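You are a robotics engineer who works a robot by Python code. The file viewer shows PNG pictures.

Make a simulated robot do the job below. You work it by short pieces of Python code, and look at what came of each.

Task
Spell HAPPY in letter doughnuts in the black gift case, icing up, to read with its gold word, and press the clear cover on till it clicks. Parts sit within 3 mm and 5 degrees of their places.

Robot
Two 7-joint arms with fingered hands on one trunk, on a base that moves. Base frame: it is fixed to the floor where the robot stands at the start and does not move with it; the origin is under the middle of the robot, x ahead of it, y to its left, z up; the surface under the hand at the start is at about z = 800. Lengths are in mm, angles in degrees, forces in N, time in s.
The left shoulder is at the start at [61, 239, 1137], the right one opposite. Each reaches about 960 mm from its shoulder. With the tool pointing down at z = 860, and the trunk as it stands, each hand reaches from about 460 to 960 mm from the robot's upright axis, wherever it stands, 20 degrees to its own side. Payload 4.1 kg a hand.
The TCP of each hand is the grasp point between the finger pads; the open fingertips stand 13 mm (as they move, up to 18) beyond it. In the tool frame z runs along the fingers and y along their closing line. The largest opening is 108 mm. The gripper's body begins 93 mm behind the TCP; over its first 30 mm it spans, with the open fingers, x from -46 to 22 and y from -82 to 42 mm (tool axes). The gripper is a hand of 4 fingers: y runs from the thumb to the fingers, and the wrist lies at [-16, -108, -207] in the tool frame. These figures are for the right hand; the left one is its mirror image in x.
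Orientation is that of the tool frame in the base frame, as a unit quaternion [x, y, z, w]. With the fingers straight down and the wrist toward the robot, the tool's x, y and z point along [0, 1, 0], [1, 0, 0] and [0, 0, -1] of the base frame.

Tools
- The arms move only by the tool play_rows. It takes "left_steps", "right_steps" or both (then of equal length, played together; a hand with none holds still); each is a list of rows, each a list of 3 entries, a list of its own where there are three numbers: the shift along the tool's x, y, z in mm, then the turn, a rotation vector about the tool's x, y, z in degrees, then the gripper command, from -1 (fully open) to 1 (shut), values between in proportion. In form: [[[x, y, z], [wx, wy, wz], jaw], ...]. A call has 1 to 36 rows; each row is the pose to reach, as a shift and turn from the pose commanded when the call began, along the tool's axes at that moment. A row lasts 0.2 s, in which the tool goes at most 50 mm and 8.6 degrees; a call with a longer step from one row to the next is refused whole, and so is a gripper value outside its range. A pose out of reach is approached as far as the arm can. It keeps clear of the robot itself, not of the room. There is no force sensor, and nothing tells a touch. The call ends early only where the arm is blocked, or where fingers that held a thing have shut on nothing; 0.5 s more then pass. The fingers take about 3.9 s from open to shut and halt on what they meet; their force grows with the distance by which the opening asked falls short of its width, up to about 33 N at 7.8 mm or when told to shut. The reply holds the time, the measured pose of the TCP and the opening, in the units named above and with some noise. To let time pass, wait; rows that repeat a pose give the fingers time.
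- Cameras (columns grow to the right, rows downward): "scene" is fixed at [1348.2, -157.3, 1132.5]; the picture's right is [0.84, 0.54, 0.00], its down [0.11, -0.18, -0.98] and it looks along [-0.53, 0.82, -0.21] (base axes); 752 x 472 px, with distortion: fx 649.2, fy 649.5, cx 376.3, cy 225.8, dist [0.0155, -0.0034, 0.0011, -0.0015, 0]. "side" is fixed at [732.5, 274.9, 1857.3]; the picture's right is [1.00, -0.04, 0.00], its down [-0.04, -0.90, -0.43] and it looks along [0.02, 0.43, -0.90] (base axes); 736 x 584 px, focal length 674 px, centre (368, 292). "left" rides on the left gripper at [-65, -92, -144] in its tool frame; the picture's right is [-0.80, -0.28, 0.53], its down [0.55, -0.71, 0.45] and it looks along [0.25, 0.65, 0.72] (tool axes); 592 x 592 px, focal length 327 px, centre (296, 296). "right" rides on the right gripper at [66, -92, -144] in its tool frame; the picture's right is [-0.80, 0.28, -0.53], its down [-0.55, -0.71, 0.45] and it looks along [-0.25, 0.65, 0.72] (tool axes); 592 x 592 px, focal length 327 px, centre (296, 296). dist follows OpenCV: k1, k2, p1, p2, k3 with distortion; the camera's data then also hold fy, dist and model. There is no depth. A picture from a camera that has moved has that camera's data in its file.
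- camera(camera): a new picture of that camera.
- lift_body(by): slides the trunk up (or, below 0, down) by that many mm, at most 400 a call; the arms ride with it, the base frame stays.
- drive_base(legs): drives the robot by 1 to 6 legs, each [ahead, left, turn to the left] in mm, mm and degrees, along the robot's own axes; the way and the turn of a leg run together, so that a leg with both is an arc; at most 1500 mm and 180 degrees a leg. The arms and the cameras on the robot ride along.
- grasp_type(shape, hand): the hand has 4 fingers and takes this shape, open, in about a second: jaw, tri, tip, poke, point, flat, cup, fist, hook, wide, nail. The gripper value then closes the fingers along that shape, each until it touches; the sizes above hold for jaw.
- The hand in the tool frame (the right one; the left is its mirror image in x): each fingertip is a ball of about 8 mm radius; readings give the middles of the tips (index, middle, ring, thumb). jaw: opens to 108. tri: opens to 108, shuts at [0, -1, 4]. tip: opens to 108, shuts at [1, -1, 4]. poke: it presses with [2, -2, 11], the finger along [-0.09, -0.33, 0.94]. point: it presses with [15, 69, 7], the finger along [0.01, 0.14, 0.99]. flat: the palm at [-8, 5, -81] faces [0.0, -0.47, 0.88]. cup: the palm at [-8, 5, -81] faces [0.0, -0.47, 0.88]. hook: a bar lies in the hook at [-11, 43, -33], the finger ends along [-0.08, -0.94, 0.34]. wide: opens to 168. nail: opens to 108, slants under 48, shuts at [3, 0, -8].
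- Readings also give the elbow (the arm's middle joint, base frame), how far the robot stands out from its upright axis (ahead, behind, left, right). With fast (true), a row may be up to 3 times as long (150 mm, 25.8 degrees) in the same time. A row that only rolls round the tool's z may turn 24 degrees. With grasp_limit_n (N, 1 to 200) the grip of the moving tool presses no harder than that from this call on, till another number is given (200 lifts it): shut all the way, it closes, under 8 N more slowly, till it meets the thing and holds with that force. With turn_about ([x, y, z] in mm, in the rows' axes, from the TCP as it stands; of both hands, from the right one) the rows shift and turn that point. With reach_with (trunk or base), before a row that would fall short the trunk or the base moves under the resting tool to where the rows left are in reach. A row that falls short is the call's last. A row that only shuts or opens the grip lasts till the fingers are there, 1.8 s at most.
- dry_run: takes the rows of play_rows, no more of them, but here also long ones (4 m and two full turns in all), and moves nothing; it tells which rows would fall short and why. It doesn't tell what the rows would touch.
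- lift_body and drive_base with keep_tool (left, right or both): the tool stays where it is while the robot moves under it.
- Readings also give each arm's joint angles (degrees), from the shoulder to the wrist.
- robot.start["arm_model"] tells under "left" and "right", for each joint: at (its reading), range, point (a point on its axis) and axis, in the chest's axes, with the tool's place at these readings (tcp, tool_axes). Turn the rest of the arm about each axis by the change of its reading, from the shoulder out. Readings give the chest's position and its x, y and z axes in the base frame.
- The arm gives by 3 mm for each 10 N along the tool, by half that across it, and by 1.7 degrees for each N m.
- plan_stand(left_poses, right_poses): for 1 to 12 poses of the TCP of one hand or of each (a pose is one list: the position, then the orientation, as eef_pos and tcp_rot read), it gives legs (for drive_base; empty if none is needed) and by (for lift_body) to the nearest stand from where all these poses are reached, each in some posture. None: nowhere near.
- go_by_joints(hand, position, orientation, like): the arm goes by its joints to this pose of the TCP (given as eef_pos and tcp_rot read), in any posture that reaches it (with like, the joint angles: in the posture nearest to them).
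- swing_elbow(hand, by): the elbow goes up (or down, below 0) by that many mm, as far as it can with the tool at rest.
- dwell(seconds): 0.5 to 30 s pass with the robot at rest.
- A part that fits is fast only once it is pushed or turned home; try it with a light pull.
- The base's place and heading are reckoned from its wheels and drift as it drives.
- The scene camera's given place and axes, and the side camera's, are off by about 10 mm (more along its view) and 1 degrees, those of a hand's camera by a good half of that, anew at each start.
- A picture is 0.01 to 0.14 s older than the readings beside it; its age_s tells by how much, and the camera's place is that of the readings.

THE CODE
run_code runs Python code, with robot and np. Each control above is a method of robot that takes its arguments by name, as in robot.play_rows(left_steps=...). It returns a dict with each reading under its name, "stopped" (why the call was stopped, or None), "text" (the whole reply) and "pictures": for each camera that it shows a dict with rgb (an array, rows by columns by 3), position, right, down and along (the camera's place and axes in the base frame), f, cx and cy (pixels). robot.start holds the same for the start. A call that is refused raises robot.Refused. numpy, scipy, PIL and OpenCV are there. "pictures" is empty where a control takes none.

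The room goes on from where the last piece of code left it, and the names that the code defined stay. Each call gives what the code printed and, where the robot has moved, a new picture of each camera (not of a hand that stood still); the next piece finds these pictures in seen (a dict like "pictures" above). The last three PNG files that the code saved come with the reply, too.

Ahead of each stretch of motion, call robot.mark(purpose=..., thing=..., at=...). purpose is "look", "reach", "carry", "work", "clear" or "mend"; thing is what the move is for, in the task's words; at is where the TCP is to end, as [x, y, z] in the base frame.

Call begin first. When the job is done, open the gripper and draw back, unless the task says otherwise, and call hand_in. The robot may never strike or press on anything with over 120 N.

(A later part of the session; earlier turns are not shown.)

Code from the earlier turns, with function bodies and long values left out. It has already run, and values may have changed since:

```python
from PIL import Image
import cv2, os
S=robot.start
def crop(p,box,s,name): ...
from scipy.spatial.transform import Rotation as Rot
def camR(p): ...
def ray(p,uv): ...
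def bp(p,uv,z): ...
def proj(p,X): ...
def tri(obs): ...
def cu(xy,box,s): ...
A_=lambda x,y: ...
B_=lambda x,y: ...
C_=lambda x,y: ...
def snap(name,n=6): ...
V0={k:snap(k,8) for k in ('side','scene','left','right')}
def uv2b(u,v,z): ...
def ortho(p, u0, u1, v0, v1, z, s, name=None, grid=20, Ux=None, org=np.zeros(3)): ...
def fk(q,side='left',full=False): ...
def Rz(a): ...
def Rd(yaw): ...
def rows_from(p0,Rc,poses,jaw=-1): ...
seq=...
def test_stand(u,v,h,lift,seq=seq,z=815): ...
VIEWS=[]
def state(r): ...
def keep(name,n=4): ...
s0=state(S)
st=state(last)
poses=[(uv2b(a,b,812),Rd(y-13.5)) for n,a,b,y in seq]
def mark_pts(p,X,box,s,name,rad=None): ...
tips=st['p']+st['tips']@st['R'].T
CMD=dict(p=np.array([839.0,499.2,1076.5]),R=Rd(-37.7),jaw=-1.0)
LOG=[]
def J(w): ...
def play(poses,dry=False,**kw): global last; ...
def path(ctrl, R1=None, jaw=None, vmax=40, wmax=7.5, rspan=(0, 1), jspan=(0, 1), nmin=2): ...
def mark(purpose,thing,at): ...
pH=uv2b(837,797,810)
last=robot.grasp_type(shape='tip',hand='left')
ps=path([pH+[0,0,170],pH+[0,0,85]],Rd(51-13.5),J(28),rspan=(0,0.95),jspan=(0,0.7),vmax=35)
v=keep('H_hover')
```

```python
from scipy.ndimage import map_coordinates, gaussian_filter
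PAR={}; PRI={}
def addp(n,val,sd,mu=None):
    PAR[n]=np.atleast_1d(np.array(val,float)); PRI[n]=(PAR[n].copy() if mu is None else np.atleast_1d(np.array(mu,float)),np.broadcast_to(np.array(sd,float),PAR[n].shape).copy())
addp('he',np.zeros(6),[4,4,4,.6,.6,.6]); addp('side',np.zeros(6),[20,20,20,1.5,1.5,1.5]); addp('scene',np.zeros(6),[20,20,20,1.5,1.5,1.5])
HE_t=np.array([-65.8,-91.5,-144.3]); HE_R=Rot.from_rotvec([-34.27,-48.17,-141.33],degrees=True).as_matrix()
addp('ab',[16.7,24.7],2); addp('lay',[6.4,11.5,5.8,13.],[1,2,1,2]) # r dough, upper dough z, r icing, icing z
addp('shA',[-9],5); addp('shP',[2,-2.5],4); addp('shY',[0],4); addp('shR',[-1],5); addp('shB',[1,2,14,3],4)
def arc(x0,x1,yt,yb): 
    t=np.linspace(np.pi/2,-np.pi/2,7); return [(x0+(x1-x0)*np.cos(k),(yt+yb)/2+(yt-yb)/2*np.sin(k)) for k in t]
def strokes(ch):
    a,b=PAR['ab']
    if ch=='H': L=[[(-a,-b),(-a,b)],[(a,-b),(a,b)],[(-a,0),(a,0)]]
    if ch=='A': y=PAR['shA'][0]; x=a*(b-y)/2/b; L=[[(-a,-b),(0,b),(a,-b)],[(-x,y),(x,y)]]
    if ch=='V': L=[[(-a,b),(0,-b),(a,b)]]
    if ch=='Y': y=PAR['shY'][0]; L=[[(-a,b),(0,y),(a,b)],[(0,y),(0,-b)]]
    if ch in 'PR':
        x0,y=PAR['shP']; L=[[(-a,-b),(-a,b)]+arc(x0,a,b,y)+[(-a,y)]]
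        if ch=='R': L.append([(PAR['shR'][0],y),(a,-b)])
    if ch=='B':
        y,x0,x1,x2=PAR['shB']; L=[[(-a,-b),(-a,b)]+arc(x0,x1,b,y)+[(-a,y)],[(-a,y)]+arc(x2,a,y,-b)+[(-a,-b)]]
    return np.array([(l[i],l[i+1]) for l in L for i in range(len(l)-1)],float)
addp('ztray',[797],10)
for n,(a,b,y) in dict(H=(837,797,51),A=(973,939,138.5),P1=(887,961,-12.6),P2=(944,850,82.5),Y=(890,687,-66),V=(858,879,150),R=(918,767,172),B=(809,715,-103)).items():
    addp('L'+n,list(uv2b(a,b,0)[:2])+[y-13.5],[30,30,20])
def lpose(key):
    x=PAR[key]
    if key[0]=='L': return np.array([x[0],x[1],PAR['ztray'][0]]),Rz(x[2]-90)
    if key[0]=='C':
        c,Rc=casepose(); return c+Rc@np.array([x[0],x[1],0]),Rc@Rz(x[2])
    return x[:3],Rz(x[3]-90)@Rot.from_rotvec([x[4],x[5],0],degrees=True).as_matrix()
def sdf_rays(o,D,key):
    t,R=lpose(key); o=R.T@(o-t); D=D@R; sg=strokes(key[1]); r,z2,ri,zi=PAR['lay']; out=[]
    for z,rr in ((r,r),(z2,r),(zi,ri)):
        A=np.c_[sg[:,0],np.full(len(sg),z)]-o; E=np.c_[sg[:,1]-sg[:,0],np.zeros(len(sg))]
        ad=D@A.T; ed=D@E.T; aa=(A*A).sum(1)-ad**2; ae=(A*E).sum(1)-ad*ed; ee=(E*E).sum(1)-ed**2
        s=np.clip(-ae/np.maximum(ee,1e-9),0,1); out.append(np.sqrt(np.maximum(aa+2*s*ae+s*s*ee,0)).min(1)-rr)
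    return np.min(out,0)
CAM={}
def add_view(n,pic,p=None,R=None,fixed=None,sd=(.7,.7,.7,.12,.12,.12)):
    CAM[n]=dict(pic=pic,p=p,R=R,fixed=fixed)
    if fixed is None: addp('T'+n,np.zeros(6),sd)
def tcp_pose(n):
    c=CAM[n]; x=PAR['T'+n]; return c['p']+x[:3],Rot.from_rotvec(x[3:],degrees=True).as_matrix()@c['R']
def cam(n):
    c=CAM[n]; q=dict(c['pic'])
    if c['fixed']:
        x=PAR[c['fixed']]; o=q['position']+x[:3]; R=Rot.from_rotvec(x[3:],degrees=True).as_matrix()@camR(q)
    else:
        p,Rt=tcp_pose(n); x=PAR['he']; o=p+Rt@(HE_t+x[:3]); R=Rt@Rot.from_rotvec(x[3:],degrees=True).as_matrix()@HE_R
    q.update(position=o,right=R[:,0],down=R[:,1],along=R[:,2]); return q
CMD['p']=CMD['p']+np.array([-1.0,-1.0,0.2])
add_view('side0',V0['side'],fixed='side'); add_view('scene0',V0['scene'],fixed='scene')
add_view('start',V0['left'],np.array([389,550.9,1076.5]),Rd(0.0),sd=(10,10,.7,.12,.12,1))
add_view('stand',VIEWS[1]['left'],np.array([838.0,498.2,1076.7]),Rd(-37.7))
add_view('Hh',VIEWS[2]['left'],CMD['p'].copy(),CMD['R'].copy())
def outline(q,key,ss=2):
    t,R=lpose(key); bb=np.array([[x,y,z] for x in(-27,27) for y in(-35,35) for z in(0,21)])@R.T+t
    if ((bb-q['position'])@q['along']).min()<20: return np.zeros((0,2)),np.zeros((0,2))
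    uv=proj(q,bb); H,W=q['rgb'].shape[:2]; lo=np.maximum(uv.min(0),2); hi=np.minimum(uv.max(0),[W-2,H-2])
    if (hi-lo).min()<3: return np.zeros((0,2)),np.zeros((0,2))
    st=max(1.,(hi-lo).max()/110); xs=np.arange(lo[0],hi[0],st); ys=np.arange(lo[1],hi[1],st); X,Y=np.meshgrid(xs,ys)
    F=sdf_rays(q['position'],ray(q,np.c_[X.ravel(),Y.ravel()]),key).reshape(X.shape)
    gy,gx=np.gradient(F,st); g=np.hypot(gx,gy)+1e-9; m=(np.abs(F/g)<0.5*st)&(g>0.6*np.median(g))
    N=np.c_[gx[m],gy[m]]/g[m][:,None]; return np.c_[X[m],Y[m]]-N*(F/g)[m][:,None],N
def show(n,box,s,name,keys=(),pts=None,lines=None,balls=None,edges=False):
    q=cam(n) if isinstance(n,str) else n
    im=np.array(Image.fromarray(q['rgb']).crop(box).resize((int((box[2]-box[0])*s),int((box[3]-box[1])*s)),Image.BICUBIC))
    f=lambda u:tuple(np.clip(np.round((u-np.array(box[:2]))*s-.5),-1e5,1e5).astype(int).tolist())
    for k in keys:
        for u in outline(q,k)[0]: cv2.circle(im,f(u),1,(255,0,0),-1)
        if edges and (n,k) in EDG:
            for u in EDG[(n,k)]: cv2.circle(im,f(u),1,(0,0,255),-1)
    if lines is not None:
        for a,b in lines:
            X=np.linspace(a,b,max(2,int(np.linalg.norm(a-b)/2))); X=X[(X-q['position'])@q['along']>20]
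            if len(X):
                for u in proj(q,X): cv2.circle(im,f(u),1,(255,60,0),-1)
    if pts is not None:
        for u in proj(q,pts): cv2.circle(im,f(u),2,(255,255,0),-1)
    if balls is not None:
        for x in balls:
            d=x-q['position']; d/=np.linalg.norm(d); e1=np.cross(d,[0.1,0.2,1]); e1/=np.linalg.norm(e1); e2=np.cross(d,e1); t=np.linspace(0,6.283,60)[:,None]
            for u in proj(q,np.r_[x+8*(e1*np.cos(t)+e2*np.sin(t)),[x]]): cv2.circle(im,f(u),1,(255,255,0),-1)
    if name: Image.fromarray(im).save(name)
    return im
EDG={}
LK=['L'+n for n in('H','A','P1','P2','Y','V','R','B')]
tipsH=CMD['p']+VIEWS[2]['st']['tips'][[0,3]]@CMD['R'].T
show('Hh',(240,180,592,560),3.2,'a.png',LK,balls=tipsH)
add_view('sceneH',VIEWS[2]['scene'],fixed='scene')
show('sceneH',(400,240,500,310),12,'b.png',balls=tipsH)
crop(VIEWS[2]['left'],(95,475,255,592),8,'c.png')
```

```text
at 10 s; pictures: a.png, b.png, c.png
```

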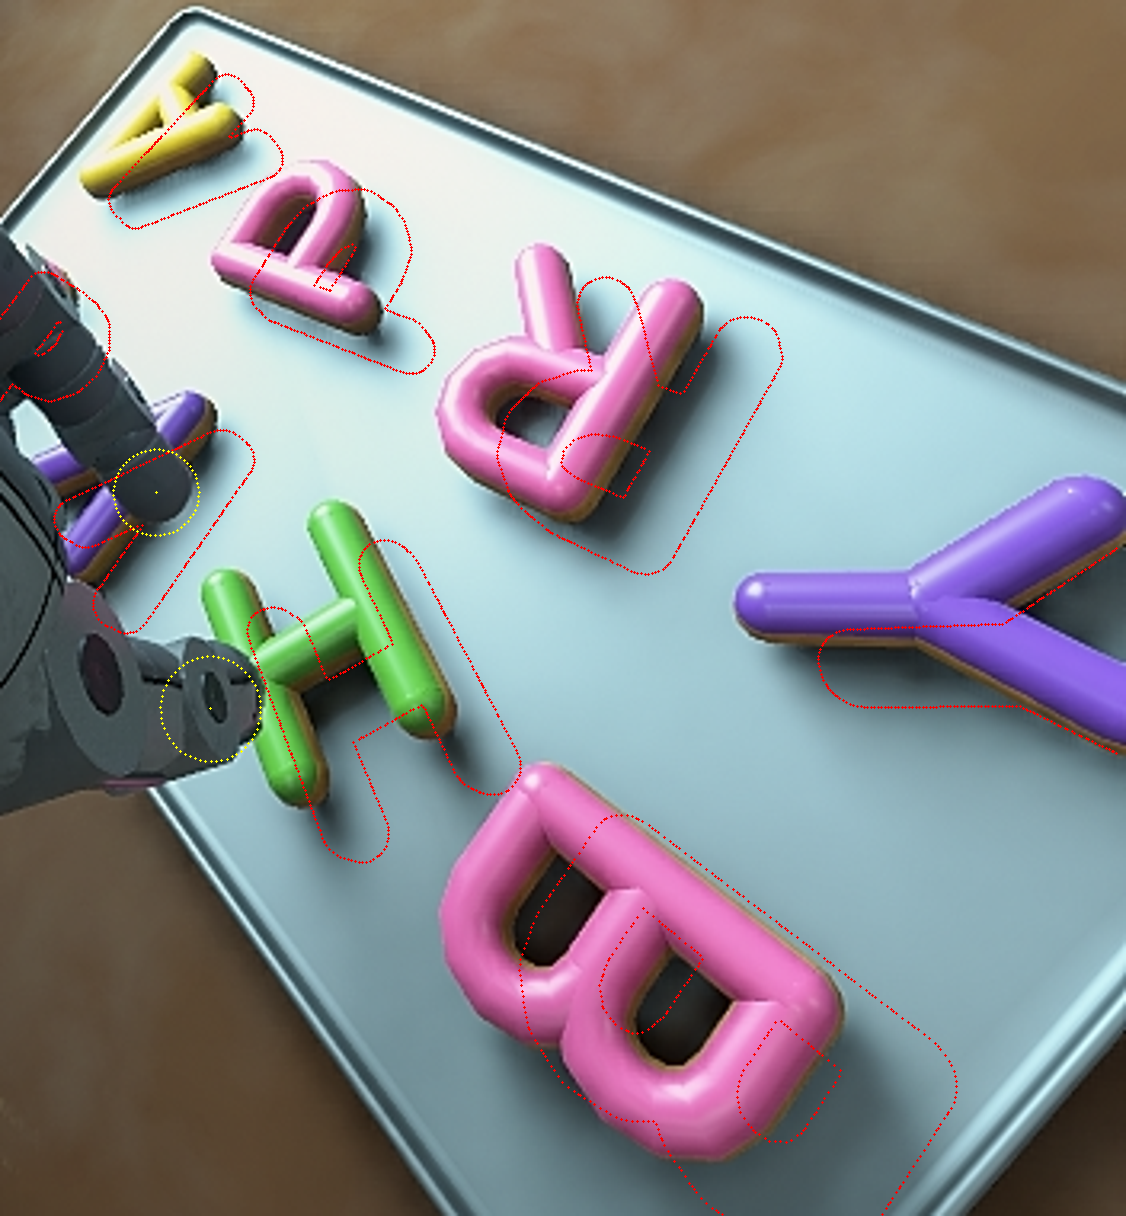

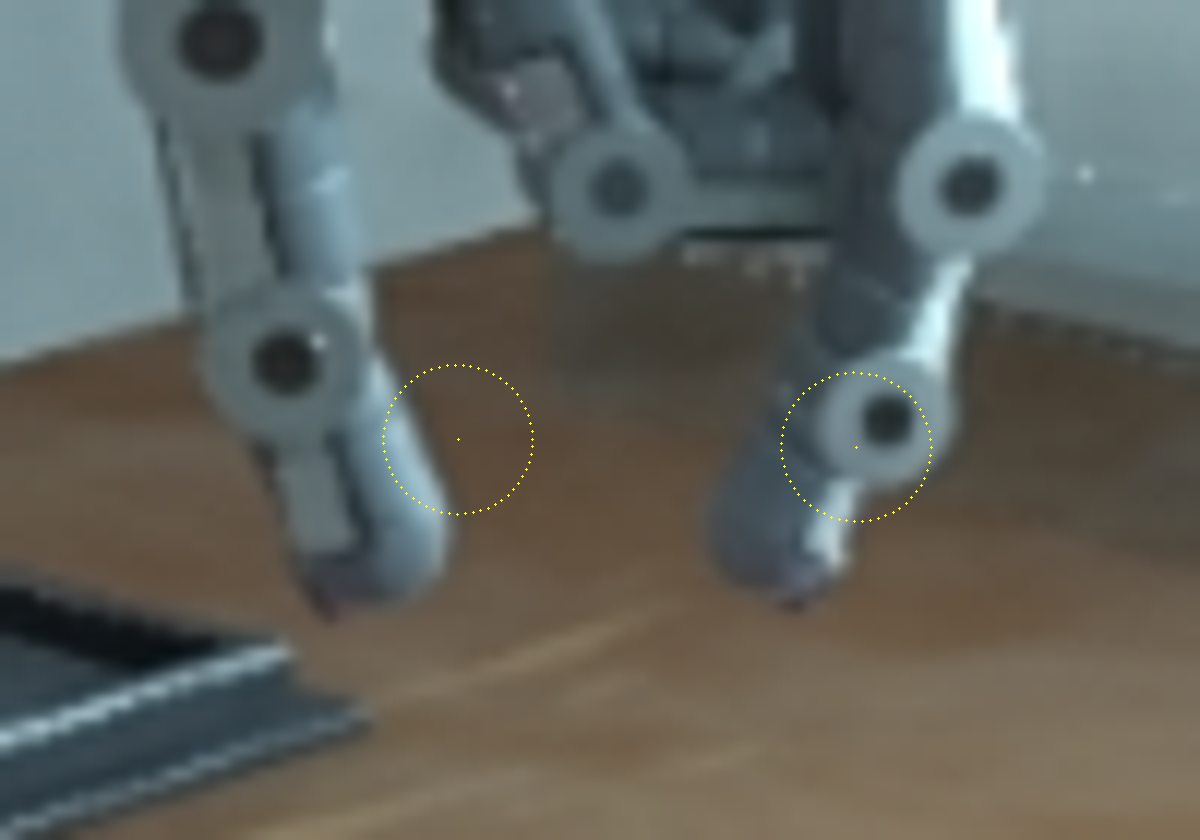

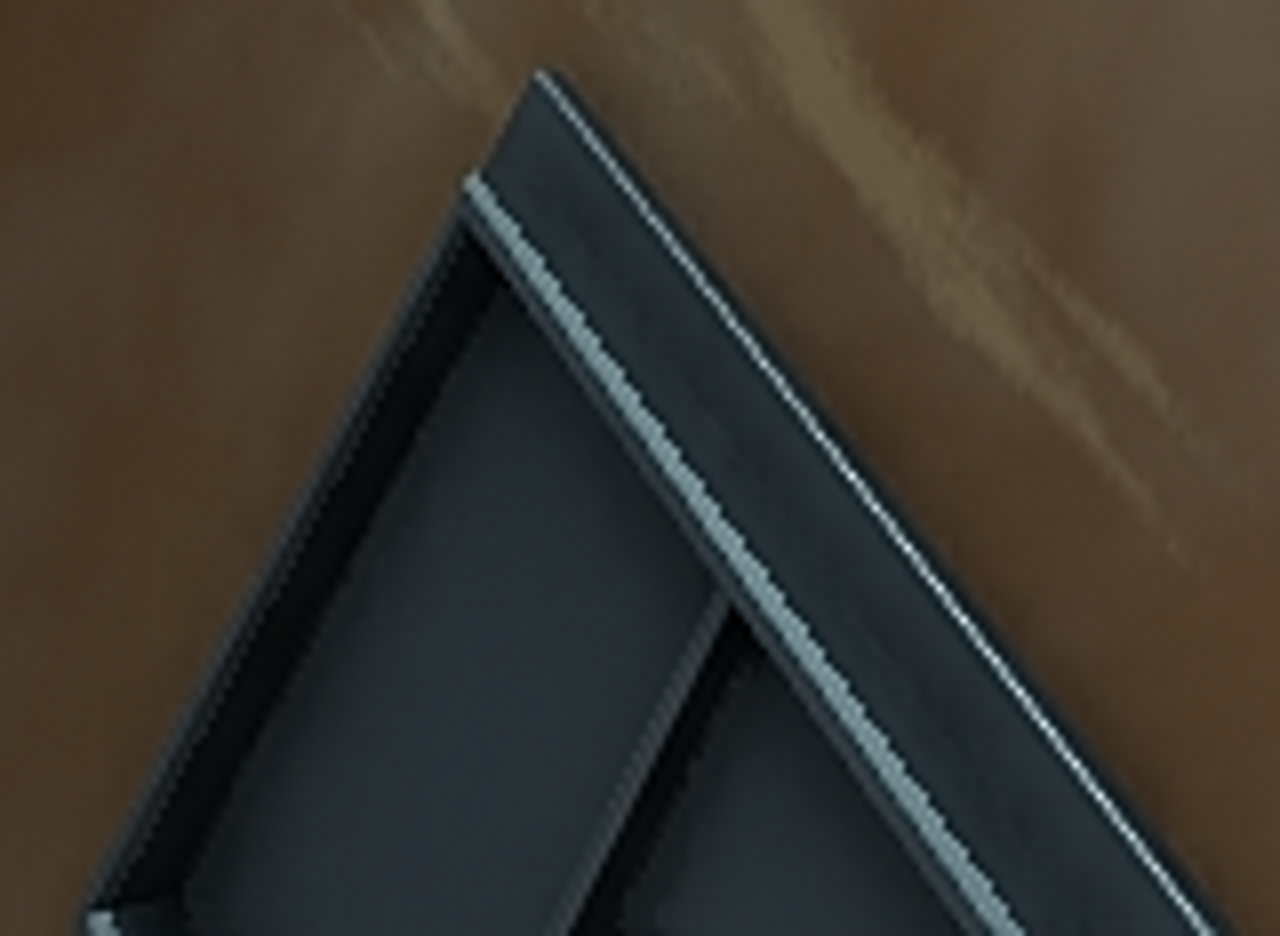

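```python
addp('case',list(uv2b(630,780,795))+[-13.5],[40,40,20,5])
addp('cd',[56,143,40.3,2.5,9,5,152,48.5,72],[2,4,3,1,3,3,4,3,3]) # pitch, rim Lx, Ly, t, h, divider h, plate x, +y, -y
def casepose(): x=PAR['case']; return x[:3],Rz(x[3]-90)
def cpt(kind,sx,sy):
    p,Lx,Ly,t,h,hd,Px,Py,Pn=PAR['cd']
    l={'pl':(sx*Px,Py if sy>0 else -Pn,0),'ro':(sx*Lx,sy*Ly,h),'rb':(sx*Lx,sy*Ly,0),'ri':(sx*(Lx-t),sy*(Ly-t),h),'fi':(sx*(Lx-t),sy*(Ly-t),0),'dv':(sx*p,sy*(Ly-t),hd)}[kind]
    c,R=casepose(); return c+R@np.array(l)
def caselines():
    L=[]
    for k in('pl','ro','ri'):
        c=[cpt(k,*s) for s in((1,1),(1,-1),(-1,-1),(-1,1))]; L+=[(c[i],c[(i+1)%4]) for i in range(4)]
    return L+[(cpt('dv',s,1),cpt('dv',s,-1)) for s in(-1.5,-.5,.5,1.5)]
def lpt(key,sx,sy):
    t,R=lpose(key); return t+R@np.array([sx*PAR['ab'][0],sy*PAR['ab'][1],PAR['lay'][3]])
def tpt(n,l): p,R=tcp_pose(n); return p+R@np.array(l)
def pt3(d): return {'c':cpt,'l':lpt,'t':tpt}[d[0]](*d[1:]) if d[0] in 'clt' else EXTRA[d[0]](*d[1:])
EXTRA={}
PTS=[]
def clicks(n,box,s,L,sd=0.5):
    for d,xy in L: PTS.append((n,d,cu(xy,box,s),sd))
clicks('stand',(310,390),4.5,[(('c','pl',1,1),(657,99)),(('c','pl',1,-1),(1229,514)),(('c','ro',1,1),(664,141)),(('c','ro',1,-1),(1024,411)),(('c','ri',1,1),(666,159)),(('c','ri',1,-1),(1004,412)),(('c','dv',1.5,1),(529,354)),(('c','dv',.5,1),(387,543)),(('c','dv',-.5,1),(244,736))])
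clicks('Hh',(95,475),8,[(('c','pl',-1,1),(541,68)),(('c','ro',-1,1),(473,171)),(('c','ri',-1,1),(470,228))])
clicks('scene0',(220,270),6,[(('c','pl',1,-1),(53,347)),(('c','pl',1,1),(354,479)),(('c','pl',-1,1),(1266,177)),(('c','pl',-1,-1),(955,90)),(('c','ro',1,-1),(154,339)),(('c','ro',1,1),(361,422)),(('c','rb',1,1),(361,455)),(('c','ro',-1,1),(1225,145)),(('c','ro',-1,-1),(1015,86))])
clicks('side0',(320,160),3.5,[(('c','pl',1,-1),(52,1076)),(('c','pl',1,1),(318,1126)),(('c','pl',-1,1),(419,508)),(('c','pl',-1,-1),(178,468))])
clicks('start',(190,110),5,[(('c','pl',1,-1),(832,668)),(('c','pl',1,1),(773,448))])
tl=VIEWS[2]['st']['tips']
clicks('sceneH',(400,240),12,[(('t','Hh',tl[3]),(374,532)),(('t','Hh',tl[0]),(779,526))],0.5)
clicks('Hh',(240,180),3.2,[(('t','Hh',tl[0]),(153,482))],1.2)
NP=len(PTS)
clicks('Hh',(240,180),3.2,[(('l','LH',-1,1),(226,594)),(('l','LH',1,1),(333,526)),(('l','LH',-1,-1),(294,779)),(('l','LH',1,-1),(421,710)),(('l','LY',0,-1),(762,603)),(('l','LA',0,1),(96,178)),(('l','LB',-1,-1),(540,788)),(('l','LB',-1,1),(808,998)),(('l','LP2',-1,1),(229,258)),(('l','LP2',-1,-1),(356,301)),(('l','LR',-1,1),(563,489)),(('l','LR',-1,-1),(671,305))],1)
clicks('stand',(180,200),4,[(('l','LY',0,-1),(472,662)),(('l','LB',-1,-1),(516,803)),(('l','LB',-1,1),(626,711)),(('l','LV',1,1),(190,1152)),(('l','LV',-1,1),(262,1135))],1)
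clicks('side0',(440,260),4,[(('l','LH',-1,1),(352,467)),(('l','LH',1,1),(415,526)),(('l','LH',-1,-1),(265,545)),(('l','LH',1,-1),(327,608)),(('l','LY',0,-1),(431,770)),(('l','LA',0,1),(652,228)),(('l','LP1',-1,-1),(450,139)),(('l','LP1',-1,1),(570,170))],1)
clicks('scene0',(365,300),5.5,[(('l','LH',-1,-1),(378,183)),(('l','LH',-1,1),(586,174)),(('l','LH',1,-1),(405,234)),(('l','LH',1,1),(623,224)),(('l','LY',0,-1),(410,357)),(('l','LA',0,1),(1277,162))],1)
clicks('start',(190,110),5,[(('l','LY',0,-1),(526,238)),(('l','LH',-1,1),(332,418)),(('l','LH',-1,-1),(402,415)),(('l','LH',1,-1),(437,354)),(('l','LH',1,1),(364,356))],1)
SHP=['ab','lay','shA','shP','shY','shR','shB']
def camdeps(n): return {CAM[n]['fixed']} if CAM[n]['fixed'] else {'he','T'+n}
def ldeps(k): return {k,'ab','lay'}|({'ztray'} if k[0]=='L' else {'case'} if k[0]=='C' else set())|{'sh'+k[1]}|({'shP'} if k[1]=='R' else set())
XB=[]
def blocks():
    B=[]
    for n,d,uv,s in PTS:
        dep=camdeps(n)|({'case','cd'} if d[0]=='c' else ldeps(d[1]) if d[0]=='l' else {'T'+d[1]} if d[0]=='t' else {d[1],'kd'})
        B.append((dep,lambda n=n,d=d,uv=uv,s=s:(proj(cam(n),pt3(d))[0]-uv)/s,1.,(n,d[:2])))
    for (n,k),uv in EDG.items():
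        if len(uv)<6: continue
        q=cam(n); Dc=ray(q,uv)@camR(q)
        def f(n=n,k=k,Dc=Dc):
            q=cam(n); return sdf_rays(q['position'],Dc@camR(q).T,k)*q['f']/np.linalg.norm(lpose(k)[0]-q['position'])/0.5
        B.append((camdeps(n)|ldeps(k),f,min(1,25/len(uv))**.5,(n,k)))
    return B+XB
def solve(free=None,it=6,verbose=False):
    free=list(PAR) if free is None else list(free); off={}; N=0
    for k in free: off[k]=N; N+=len(PAR[k])
    B=[b for b in blocks() if b[0]&set(free)]
    for _ in range(it):
        Hm=np.zeros((N,N)); g=np.zeros(N)
        for k in free:
            mu,s=PRI[k]; i=np.arange(len(mu))+off[k]; Hm[i,i]+=1/s**2; g[i]+=(PAR[k]-mu)/s**2
        for dep,f,w,_n in B:
            r0=f(); W=w*w/(1+(r0/2)**2) if _>0 else w*w/np.sqrt(1+(r0/2)**2); cols=[];idx=[]
            for k in dep:
                if k in off:
                    for i in range(len(PAR[k])):
                        PAR[k][i]+=1e-3; cols.append((f()-r0)/1e-3); PAR[k][i]-=1e-3; idx.append(off[k]+i)
            Jm=np.array(cols); Hm[np.ix_(idx,idx)]+=(Jm*W)@Jm.T; g[idx]+=(Jm*W)@r0
        dx=-np.linalg.solve(Hm,g)
        for k in free: PAR[k]+=dx[off[k]:off[k]+len(PAR[k])]
        if np.abs(dx).max()<0.01: break
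    sdv=np.sqrt(np.diag(np.linalg.inv(Hm)))
    if verbose:
        for k in (free if verbose is True else verbose): print(k,PAR[k],'+-',sdv[off[k]:off[k]+len(PAR[k])])
solve(it=15,verbose=True)
for n,d,uv,s in PTS:
    e=proj(cam(n),pt3(d))[0]-uv
    if np.abs(e).max()>0.9: print(n,d,e)
show('Hh',(240,180,592,560),3.2,'a.png',LK,balls=[tpt('Hh',tl[0]),tpt('Hh',tl[3])])
show('side0',(440,260,670,530),4,'b.png',LK);show('scene0',(365,300,640,400),5.5,'c.png',LK);
```

```text
he [-1.82 -3.78 -2.1  -0.03  0.23 -0.28] +- [1.13 1.4  1.69 0.19 0.23 0.36]
side [ 6.53  4.97 11.41  0.21  0.13  0.01] +- [11.01 10.26  7.72  0.56  0.56  0.36]
scene [-2.15  2.65 -7.98  0.77  0.89 -0.76] +- [4.91 5.21 2.85 0.12 0.22 0.36]
ab [16.86 25.51] +- [0.34 0.29]
lay [ 6.4  11.5   5.8  13.26] +- [1.   2.   1.   1.96]
shA [-9.] +- [5.]
shP [ 2.  -2.5] +- [4. 4.]
shY [0.] +- [4.]
shR [-1.] +- [5.]
shB [ 1.  2. 14.  3.] +- [4. 4. 4. 4.]
ztray [803.6] +- [2.25]
LH [1003.98  589.77   38.09] +- [0.86 1.1  0.73]
LA [1169.91  696.41  123.1 ] +- [ 7.38  5.11 19.18]
LP1 [1096.16  739.46  -19.38] +- [2.31 2.37 3.09]
LP2 [1123.39  618.04   69.53] +- [1.64 1.76 1.57]
LY [1030.85  471.73  -80.85] +- [ 8.49  2.   19.17]
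LV [1046.88  665.41  131.05] +- [2.13 1.98 2.97]
LR [1076.69  544.08  158.85] +- [1.32 1.44 1.23]
LB [ 957.4   517.49 -116.15] +- [1.12 1.17 0.98]
Tstart [ 0.63 -3.86  0.01 -0.02  0.   -0.18] +- [3.69 3.77 0.69 0.12 0.11 0.27]
Tstand [ 0.12  0.26 -0.12  0.03 -0.01  0.02] +- [0.67 0.66 0.65 0.11 0.12 0.11]
THh [-0.16 -0.3   0.06  0.02 -0.03  0.  ] +- [0.67 0.66 0.65 0.11 0.12 0.11]
case [799.29 621.62 803.65 -13.42] +- [1.24 1.25 1.34 0.35]
cd [ 56.49 145.01  40.1    2.94   8.47   5.18 152.78  48.43  71.77] +- [0.45 0.81 0.3  0.26 0.43 1.46 0.86 0.42 0.5 ]
Hh ('c', 'ri', -1, 1) [-0.02 -1.25]
Hh ('l', 'LB', -1, -1) [1.12 0.66]
Hh ('l', 'LR', -1, -1) [ 0.22 -0.92]
side0 ('l', 'LY', 0, -1) [ 0.5  -1.43]
at 10 s; pictures: a.png, b.png, c.png
```

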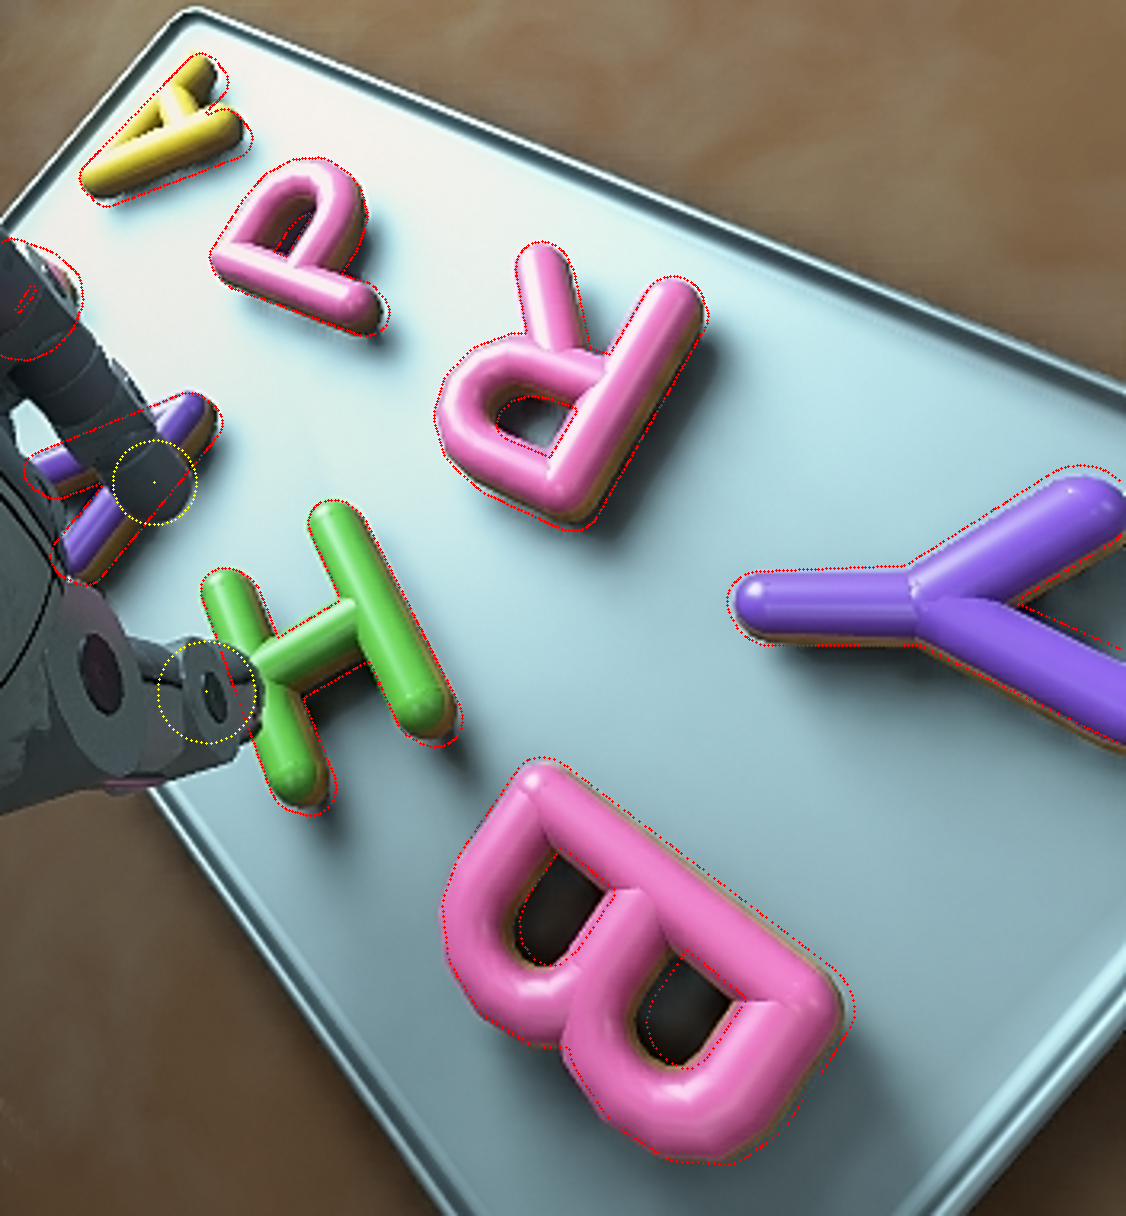

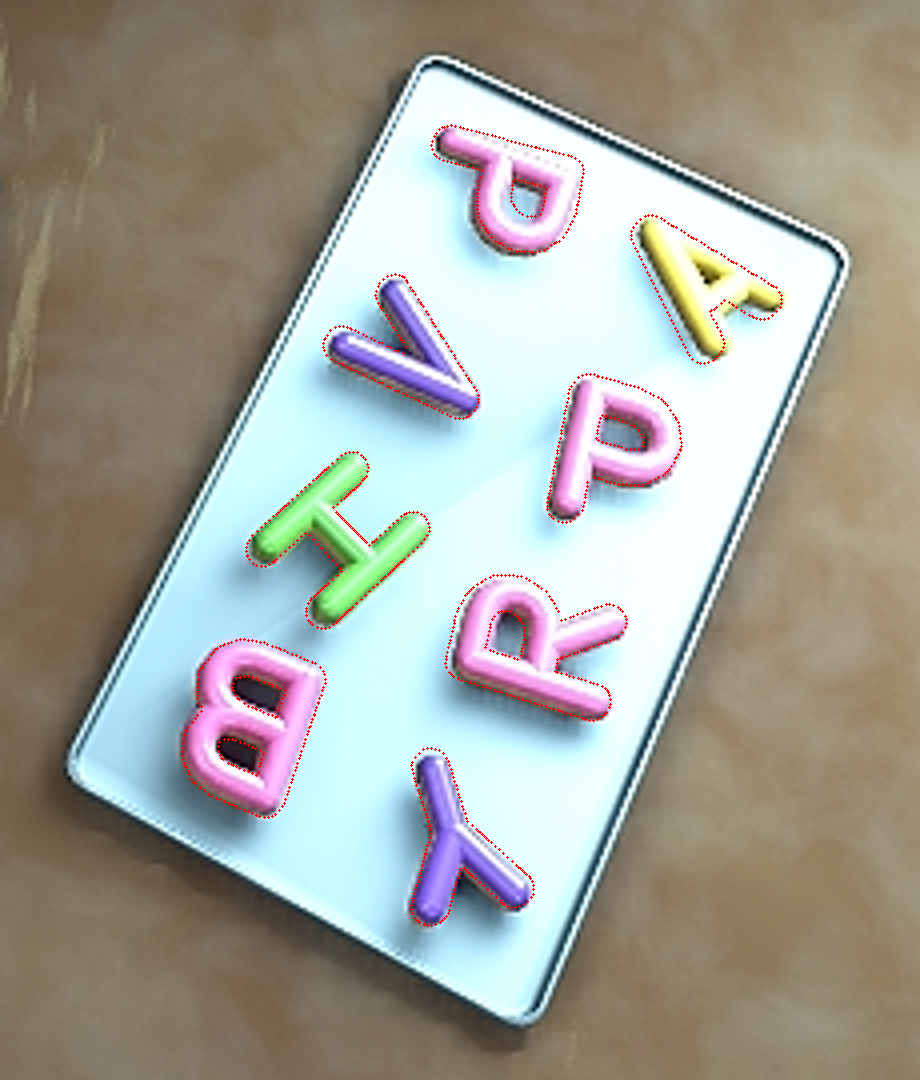

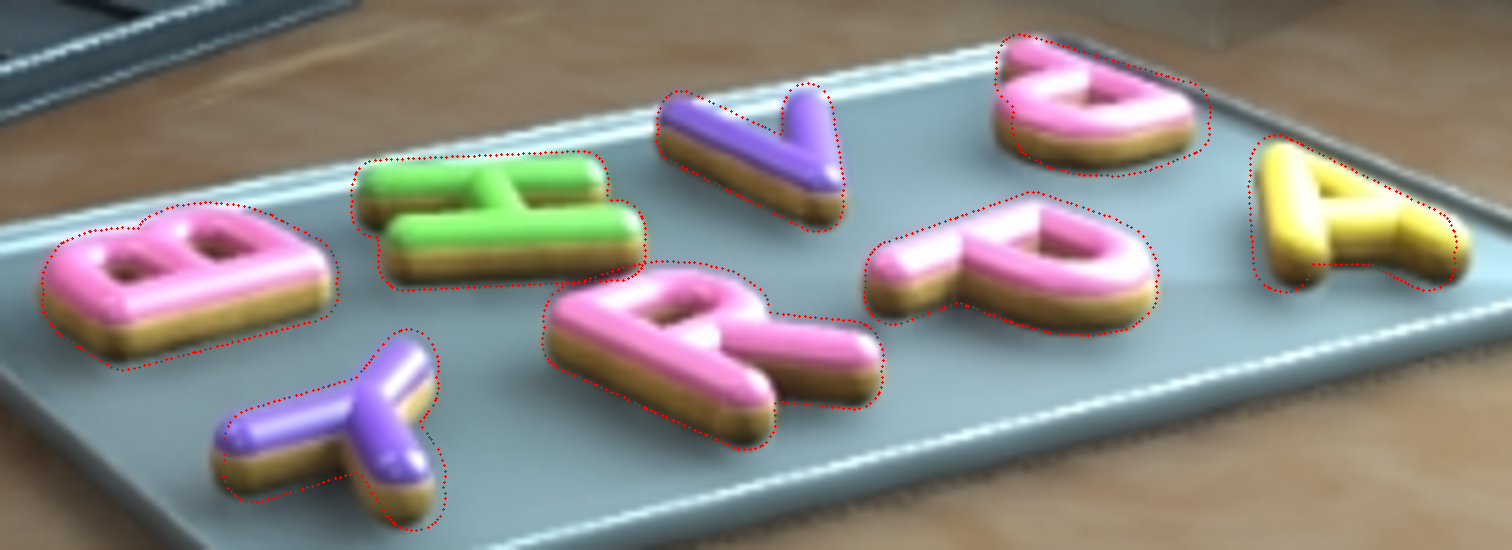

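```python
def score(c): return np.hypot(c[...,1]-c[...,2]+6,np.maximum(c[...,0]-c[...,1]+8,0))
def find_edges(n,key,k=4,thr=17,occ=None):
    q=cam(n); uv,N=outline(q,key)
    if len(uv)==0: EDG.pop((n,key),None); return
    ts=np.arange(-k-2,k+1.01,0.25); S_=uv[:,None]+ts[None,:,None]*N[:,None]-0.5
    img=gaussian_filter(q['rgb'].astype(float),(0.5,0.5,0))
    C=np.stack([map_coordinates(img[...,c],[S_[...,1],S_[...,0]],order=3,mode='nearest') for c in range(3)],-1)
    sc_=score(C); G=np.linalg.norm(np.gradient(C,axis=1),axis=2); out=[]
    occ=CAM[n].get('occ') if occ is None else occ
    for i in range(len(uv)):
        m=sc_[i]>thr; cr=np.where(m[:-1]&~m[1:])[0]
        if len(cr)==0: continue
        j=cr[np.argmin(np.abs(ts[cr]))]
        if j<6 or j>len(ts)-5 or not m[j-5:j].all(): continue
        lo,hi=j-6,min(j+5,len(ts)-1); a=lo+np.argmax(G[i,lo:hi])
        if a==lo or a==hi-1 or G[i,a]<2.0: continue
        y0,y1,y2=G[i,a-1:a+2]; t=ts[a]+0.25*0.5*(y0-y2)/(y0-2*y1+y2-1e-9); u=uv[i]+t*N[i]
        if occ is not None and any(cv2.pointPolygonTest(np.array(o,np.float32),(float(u[0]),float(u[1])),True)>-2.5 for o in occ): continue
        out.append(u)
    EDG[(n,key)]=np.array(out).reshape(-1,2)
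CAM['Hh']['occ']=[[(200,215),(245,255),(262,272),(285,308),(302,330),(296,342),(280,343),(262,322),(250,322),(260,360),(280,380),(305,378),(322,392),(322,410),(308,420),(220,440),(100,400)]]
CAM['stand']['occ']=[[(200,215),(260,350),(280,385),(286,412),(305,428),(322,450),(340,475),(336,503),(310,504),(297,482),(270,485),(262,455),(245,444),(215,450),(195,420),(130,372)]]
del PTS[NP:]
PAR['lay'][:]=[5.8,10,5.3,12]; PAR['ztray']+=1.2
for kk in (3,2,1.5):
    for n in('Hh','stand','start','side0','scene0'):
        for k in LK: find_edges(n,k,kk)
    solve(it=5,verbose=(kk==1.5))
print({k:len(e) for k,e in EDG.items()})
show('Hh',(240,180,592,560),3.2,'a.png',LK,balls=[tpt('Hh',tl[0]),tpt('Hh',tl[3])],edges=True)
show('stand',(160,300,592,592),3.2,'b.png',LK,lines=caselines());show('scene0',(365,300,640,400),5.5,'c.png',LK,edges=True);
```

```text
he [-0.86 -4.76 -3.    0.06  0.05  0.02] +- [0.91 0.85 0.92 0.1  0.1  0.31]
side [-0.6  -5.06  8.38  0.78 -0.19 -0.06] +- [4.01 5.11 4.52 0.28 0.19 0.31]
scene [-2.31  1.62 -5.32  0.68  0.73 -0.79] +- [4.28 3.98 1.47 0.06 0.07 0.32]
ab [16.93 24.88] +- [0.09 0.12]
lay [ 6.55  8.95  4.9  12.52] +- [0.07 0.33 0.27 0.36]
shA [-12.98] +- [0.61]
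shP [ 1.6  -2.45] +- [0.75 0.27]
shY [-0.07] +- [0.45]
shR [-0.89] +- [0.88]
shB [ 0.31  1.65 14.13  5.36] +- [0.31 1.01 0.3  1.  ]
ztray [804.12] +- [0.97]
LH [1004.38  590.67   38.1 ] +- [0.73 0.95 0.38]
LA [1173.23  698.54  125.99] +- [1.43 1.66 0.47]
LP1 [1093.71  739.13  -27.1 ] +- [1.36 1.39 0.69]
LP2 [1123.4   617.29   68.18] +- [1.08 1.39 0.53]
LY [1029.54  470.56  -83.01] +- [0.92 1.13 0.37]
LV [1047.31  665.23  132.41] +- [0.99 1.13 0.46]
LR [1077.34  543.88  158.45] +- [0.9  1.21 0.45]
LB [ 955.91  518.2  -117.4 ] +- [0.71 0.88 0.48]
Tstart [ 0.33 -1.38  0.31 -0.02 -0.01 -0.01] +- [2.29 3.15 0.66 0.1  0.09 0.13]
Tstand [ 0.21  0.11 -0.44  0.1  -0.01 -0.02] +- [0.65 0.64 0.61 0.1  0.1  0.09]
THh [-0.23 -0.15  0.09 -0.02 -0.09  0.03] +- [0.65 0.64 0.62 0.1  0.1  0.09]
case [798.6  622.58 802.68 -13.62] +- [0.84 1.03 1.04 0.31]
cd [ 56.67 145.26  40.26   2.82   8.36   4.84 153.1   48.59  72.07] +- [0.42 0.62 0.26 0.25 0.43 1.22 0.65 0.37 0.41]
{('Hh', 'LH'): 267, ('Hh', 'LA'): 42, ('Hh', 'LP1'): 12, ('Hh', 'LP2'): 95, ('Hh', 'LY'): 205, ('Hh', 'LV'): 62, ('Hh', 'LR'): 275, ('Hh', 'LB'): 248, ('stand', 'LH'): 15, ('stand', 'LA'): 54, ('stand', 'LP1'): 97, ('stand', 'LP2'): 0, ('stand', 'LY'): 73, ('stand', 'LV'): 83, ('stand', 'LR'): 0, ('stand', 'LB'): 138, ('start', 'LH'): 67, ('start', 'LA'): 46, ('start', 'LP1'): 48, ('start', 'LP2'): 45, ('start', 'LY'): 51, ('start', 'LV'): 45, ('start', 'LR'): 58, ('start', 'LB'): 71, ('side0', 'LH'): 162, ('side0', 'LA'): 77, ('side0', 'LP1'): 101, ('side0', 'LP2'): 117, ('side0', 'LY'): 101, ('side0', 'LV'): 97, ('side0', 'LR'): 140, ('side0', 'LB'): 112, ('scene0', 'LH'): 94, ('scene0', 'LA'): 92, ('scene0', 'LP1'): 68, ('scene0', 'LP2'): 109, ('scene0', 'LY'): 108, ('scene0', 'LV'): 73, ('scene0', 'LR'): 112, ('scene0',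 'LB'): 122}
at 10 s; pictures: a.png, b.png, c.png
```

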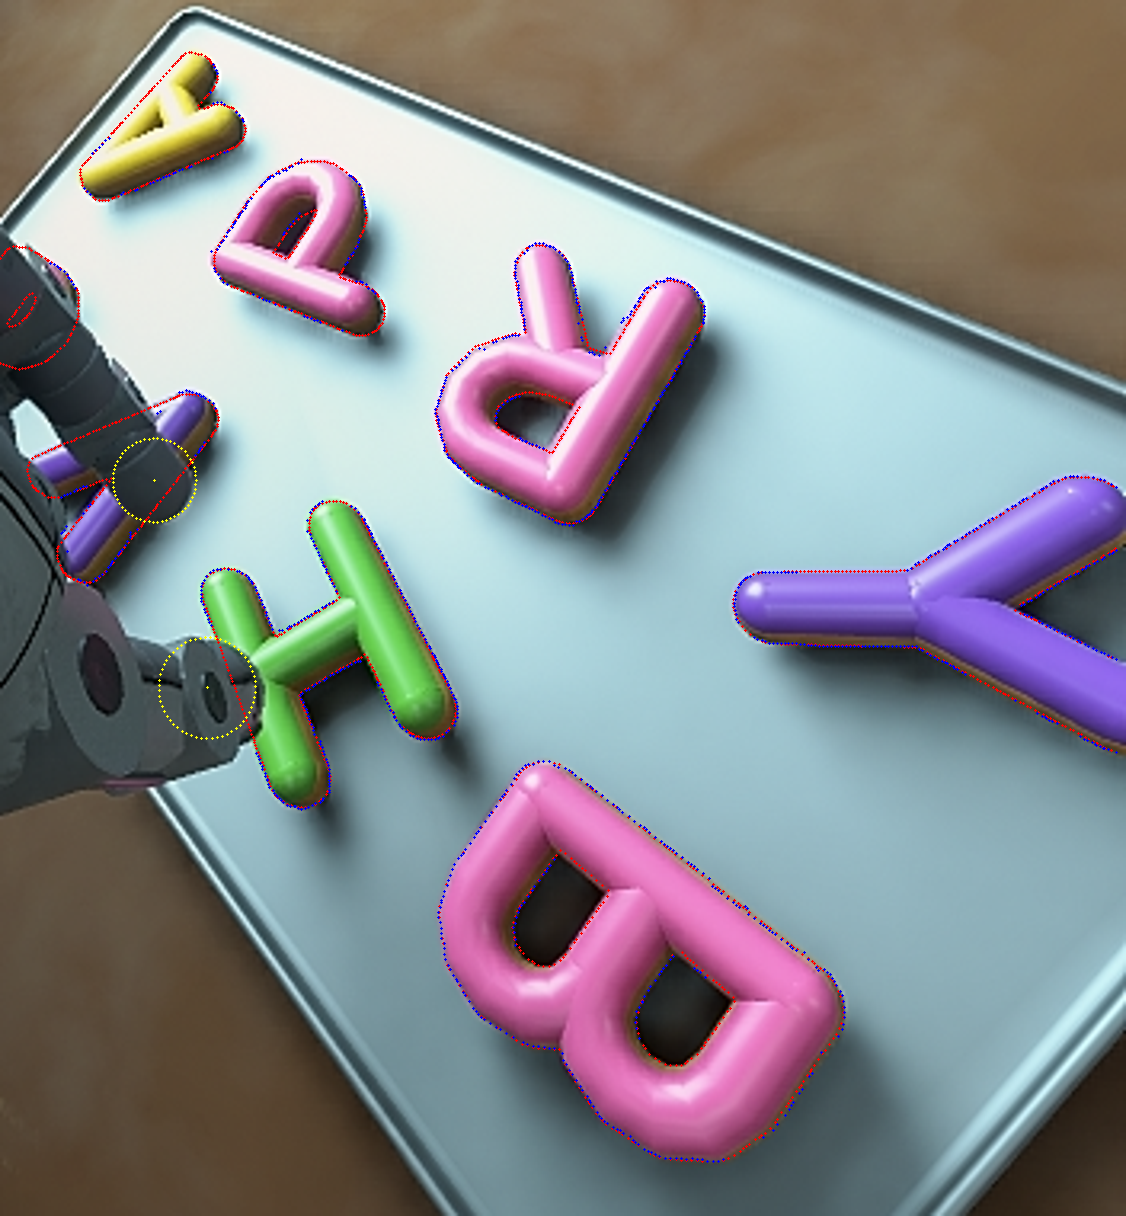

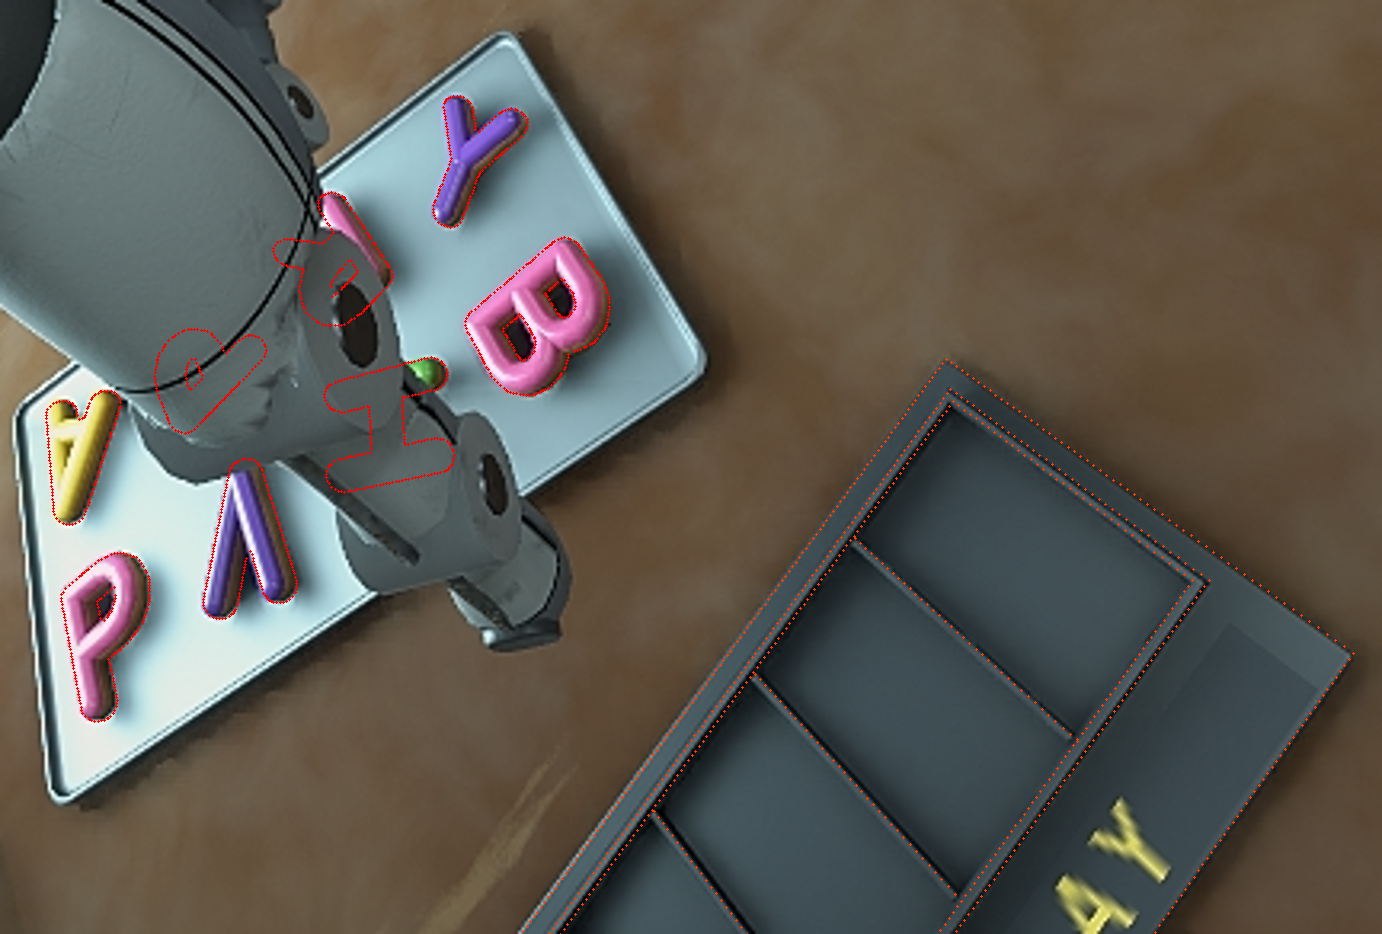

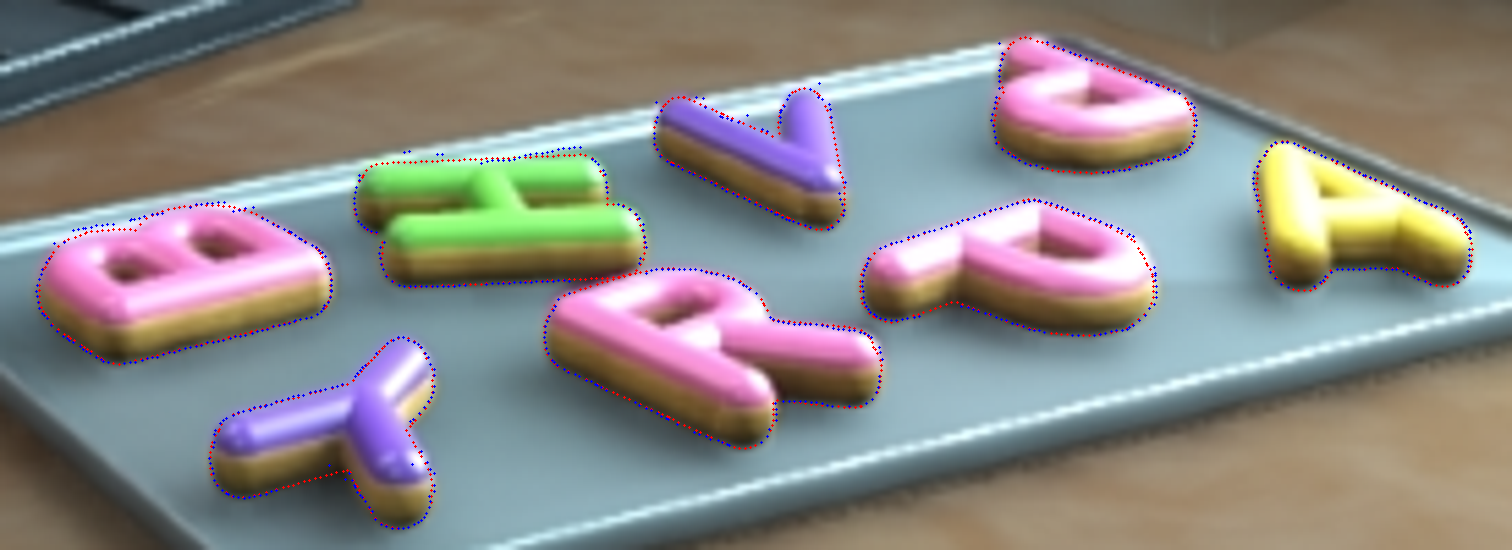

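```python
HAND_OCC=[[(0,250),(155,195),(200,205),(245,255),(262,272),(262,360),(280,380),(280,428),(220,440),(130,375),(0,505)]]
def look(n,nn=4):
    v=keep(n,nn); add_view(n,v['left'],CMD['p'].copy(),CMD['R'].copy()); add_view('sc_'+n,v['scene'],fixed='scene'); add_view('sd_'+n,v['side'],fixed='side')
    CAM[n]['tips']=v['st']['tips']; CAM[n]['st']=v['st']
    q=cam(n); occ=list(HAND_OCC)
    for i,base in ((0,(235,262)),(3,(262,398))):
        c=proj(q,tpt(n,v['st']['tips'][i]))[0]; t=np.linspace(0,6.28,16)[:,None]; ring=np.c_[np.cos(t),np.sin(t)]
        occ.append(cv2.convexHull(np.r_[c+ring*(14 if i==0 else 18),np.array(base)+ring*24,(c+np.array(base))/2+np.array([8,-6 if i==0 else 6])+ring*20].astype(np.float32))[:,0])
    CAM[n]['occ']=occ
    pc=v['left']; Rt=camR(pc)@HE_R.T; print('  cam-derived tcp - cmd',pc['position']-Rt@HE_t-CMD['p'],Rot.from_matrix(Rt@CMD['R'].T).as_rotvec(degrees=True))
    return v
def balls(n,idx=(0,3)): return [tpt(n,CAM[n]['tips'][i]) for i in idx]
def around(n,X,w,h=None):
    u=proj(cam(n),X)[0]; h=h or w; return (int(u[0]-w),int(u[1]-h),int(u[0]+w),int(u[1]+h))
t,R=lpose('LH'); Rg=Rd(PAR['LH'][2]); gH=t+[0,0,10.5]-Rg@np.array([0,-0.8,3.7]); print(gH)
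mark('reach','letter doughnut H',gH)
r=play(path([gH+[0,0,45],gH+[0,0,20]],Rg,vmax=22)); v=look('H2')
for kk in (4,2):
    for k in LK: find_edges('H2',k,kk)
    solve(['TH2'],verbose=True)
show('H2',(230,280,430,500),5,'a.png',['LH'],balls=balls('H2'),edges=True)
show('sc_H2',around('sc_H2',CMD['p'],50,35),12,'b.png',['LH'],balls=balls('H2')); print(around('sc_H2',CMD['p'],50,35))
```

```text
[1005.01  591.16  818.32]
rows 5 stopped None t 10.9 pos [1003.9  591.   839. ] err [-1.11 -0.16  0.68] roterr [-0.36  0.3  -0.41] w 28.1 
 tips [[-1.2, 20.9, 4.2], [9.4, -4.0, -49.8], [27.6, -7.7, -60.1], [1.6, -22.1, 3.1]] 
 q [ -7.6  80.4  -3.9 104.5  40.8 -82.2  93.9] elbow [631.2, 742.8, 1065.7] chest [198.2, 300.3, 1134.2]
3 H2 cam in tool [ -67.31  -92.14 -142.75] [ -34.38  -48.16 -141.38]
  cam-derived tcp - cmd [-0.92 -1.59 -0.78] [-0.31  0.32 -0.32]
TH2 [-0.82  0.33  0.25 -0.13  0.16 -0.15] +- [0.07 0.08 0.16 0.08 0.08 0.03]
TH2 [-0.84  0.33  0.28 -0.13  0.15 -0.16] +- [0.07 0.08 0.16 0.08 0.08 0.03]
(406, 286, 506, 356)
at 11 s; pictures: scene, left, side, a.png, b.png
```

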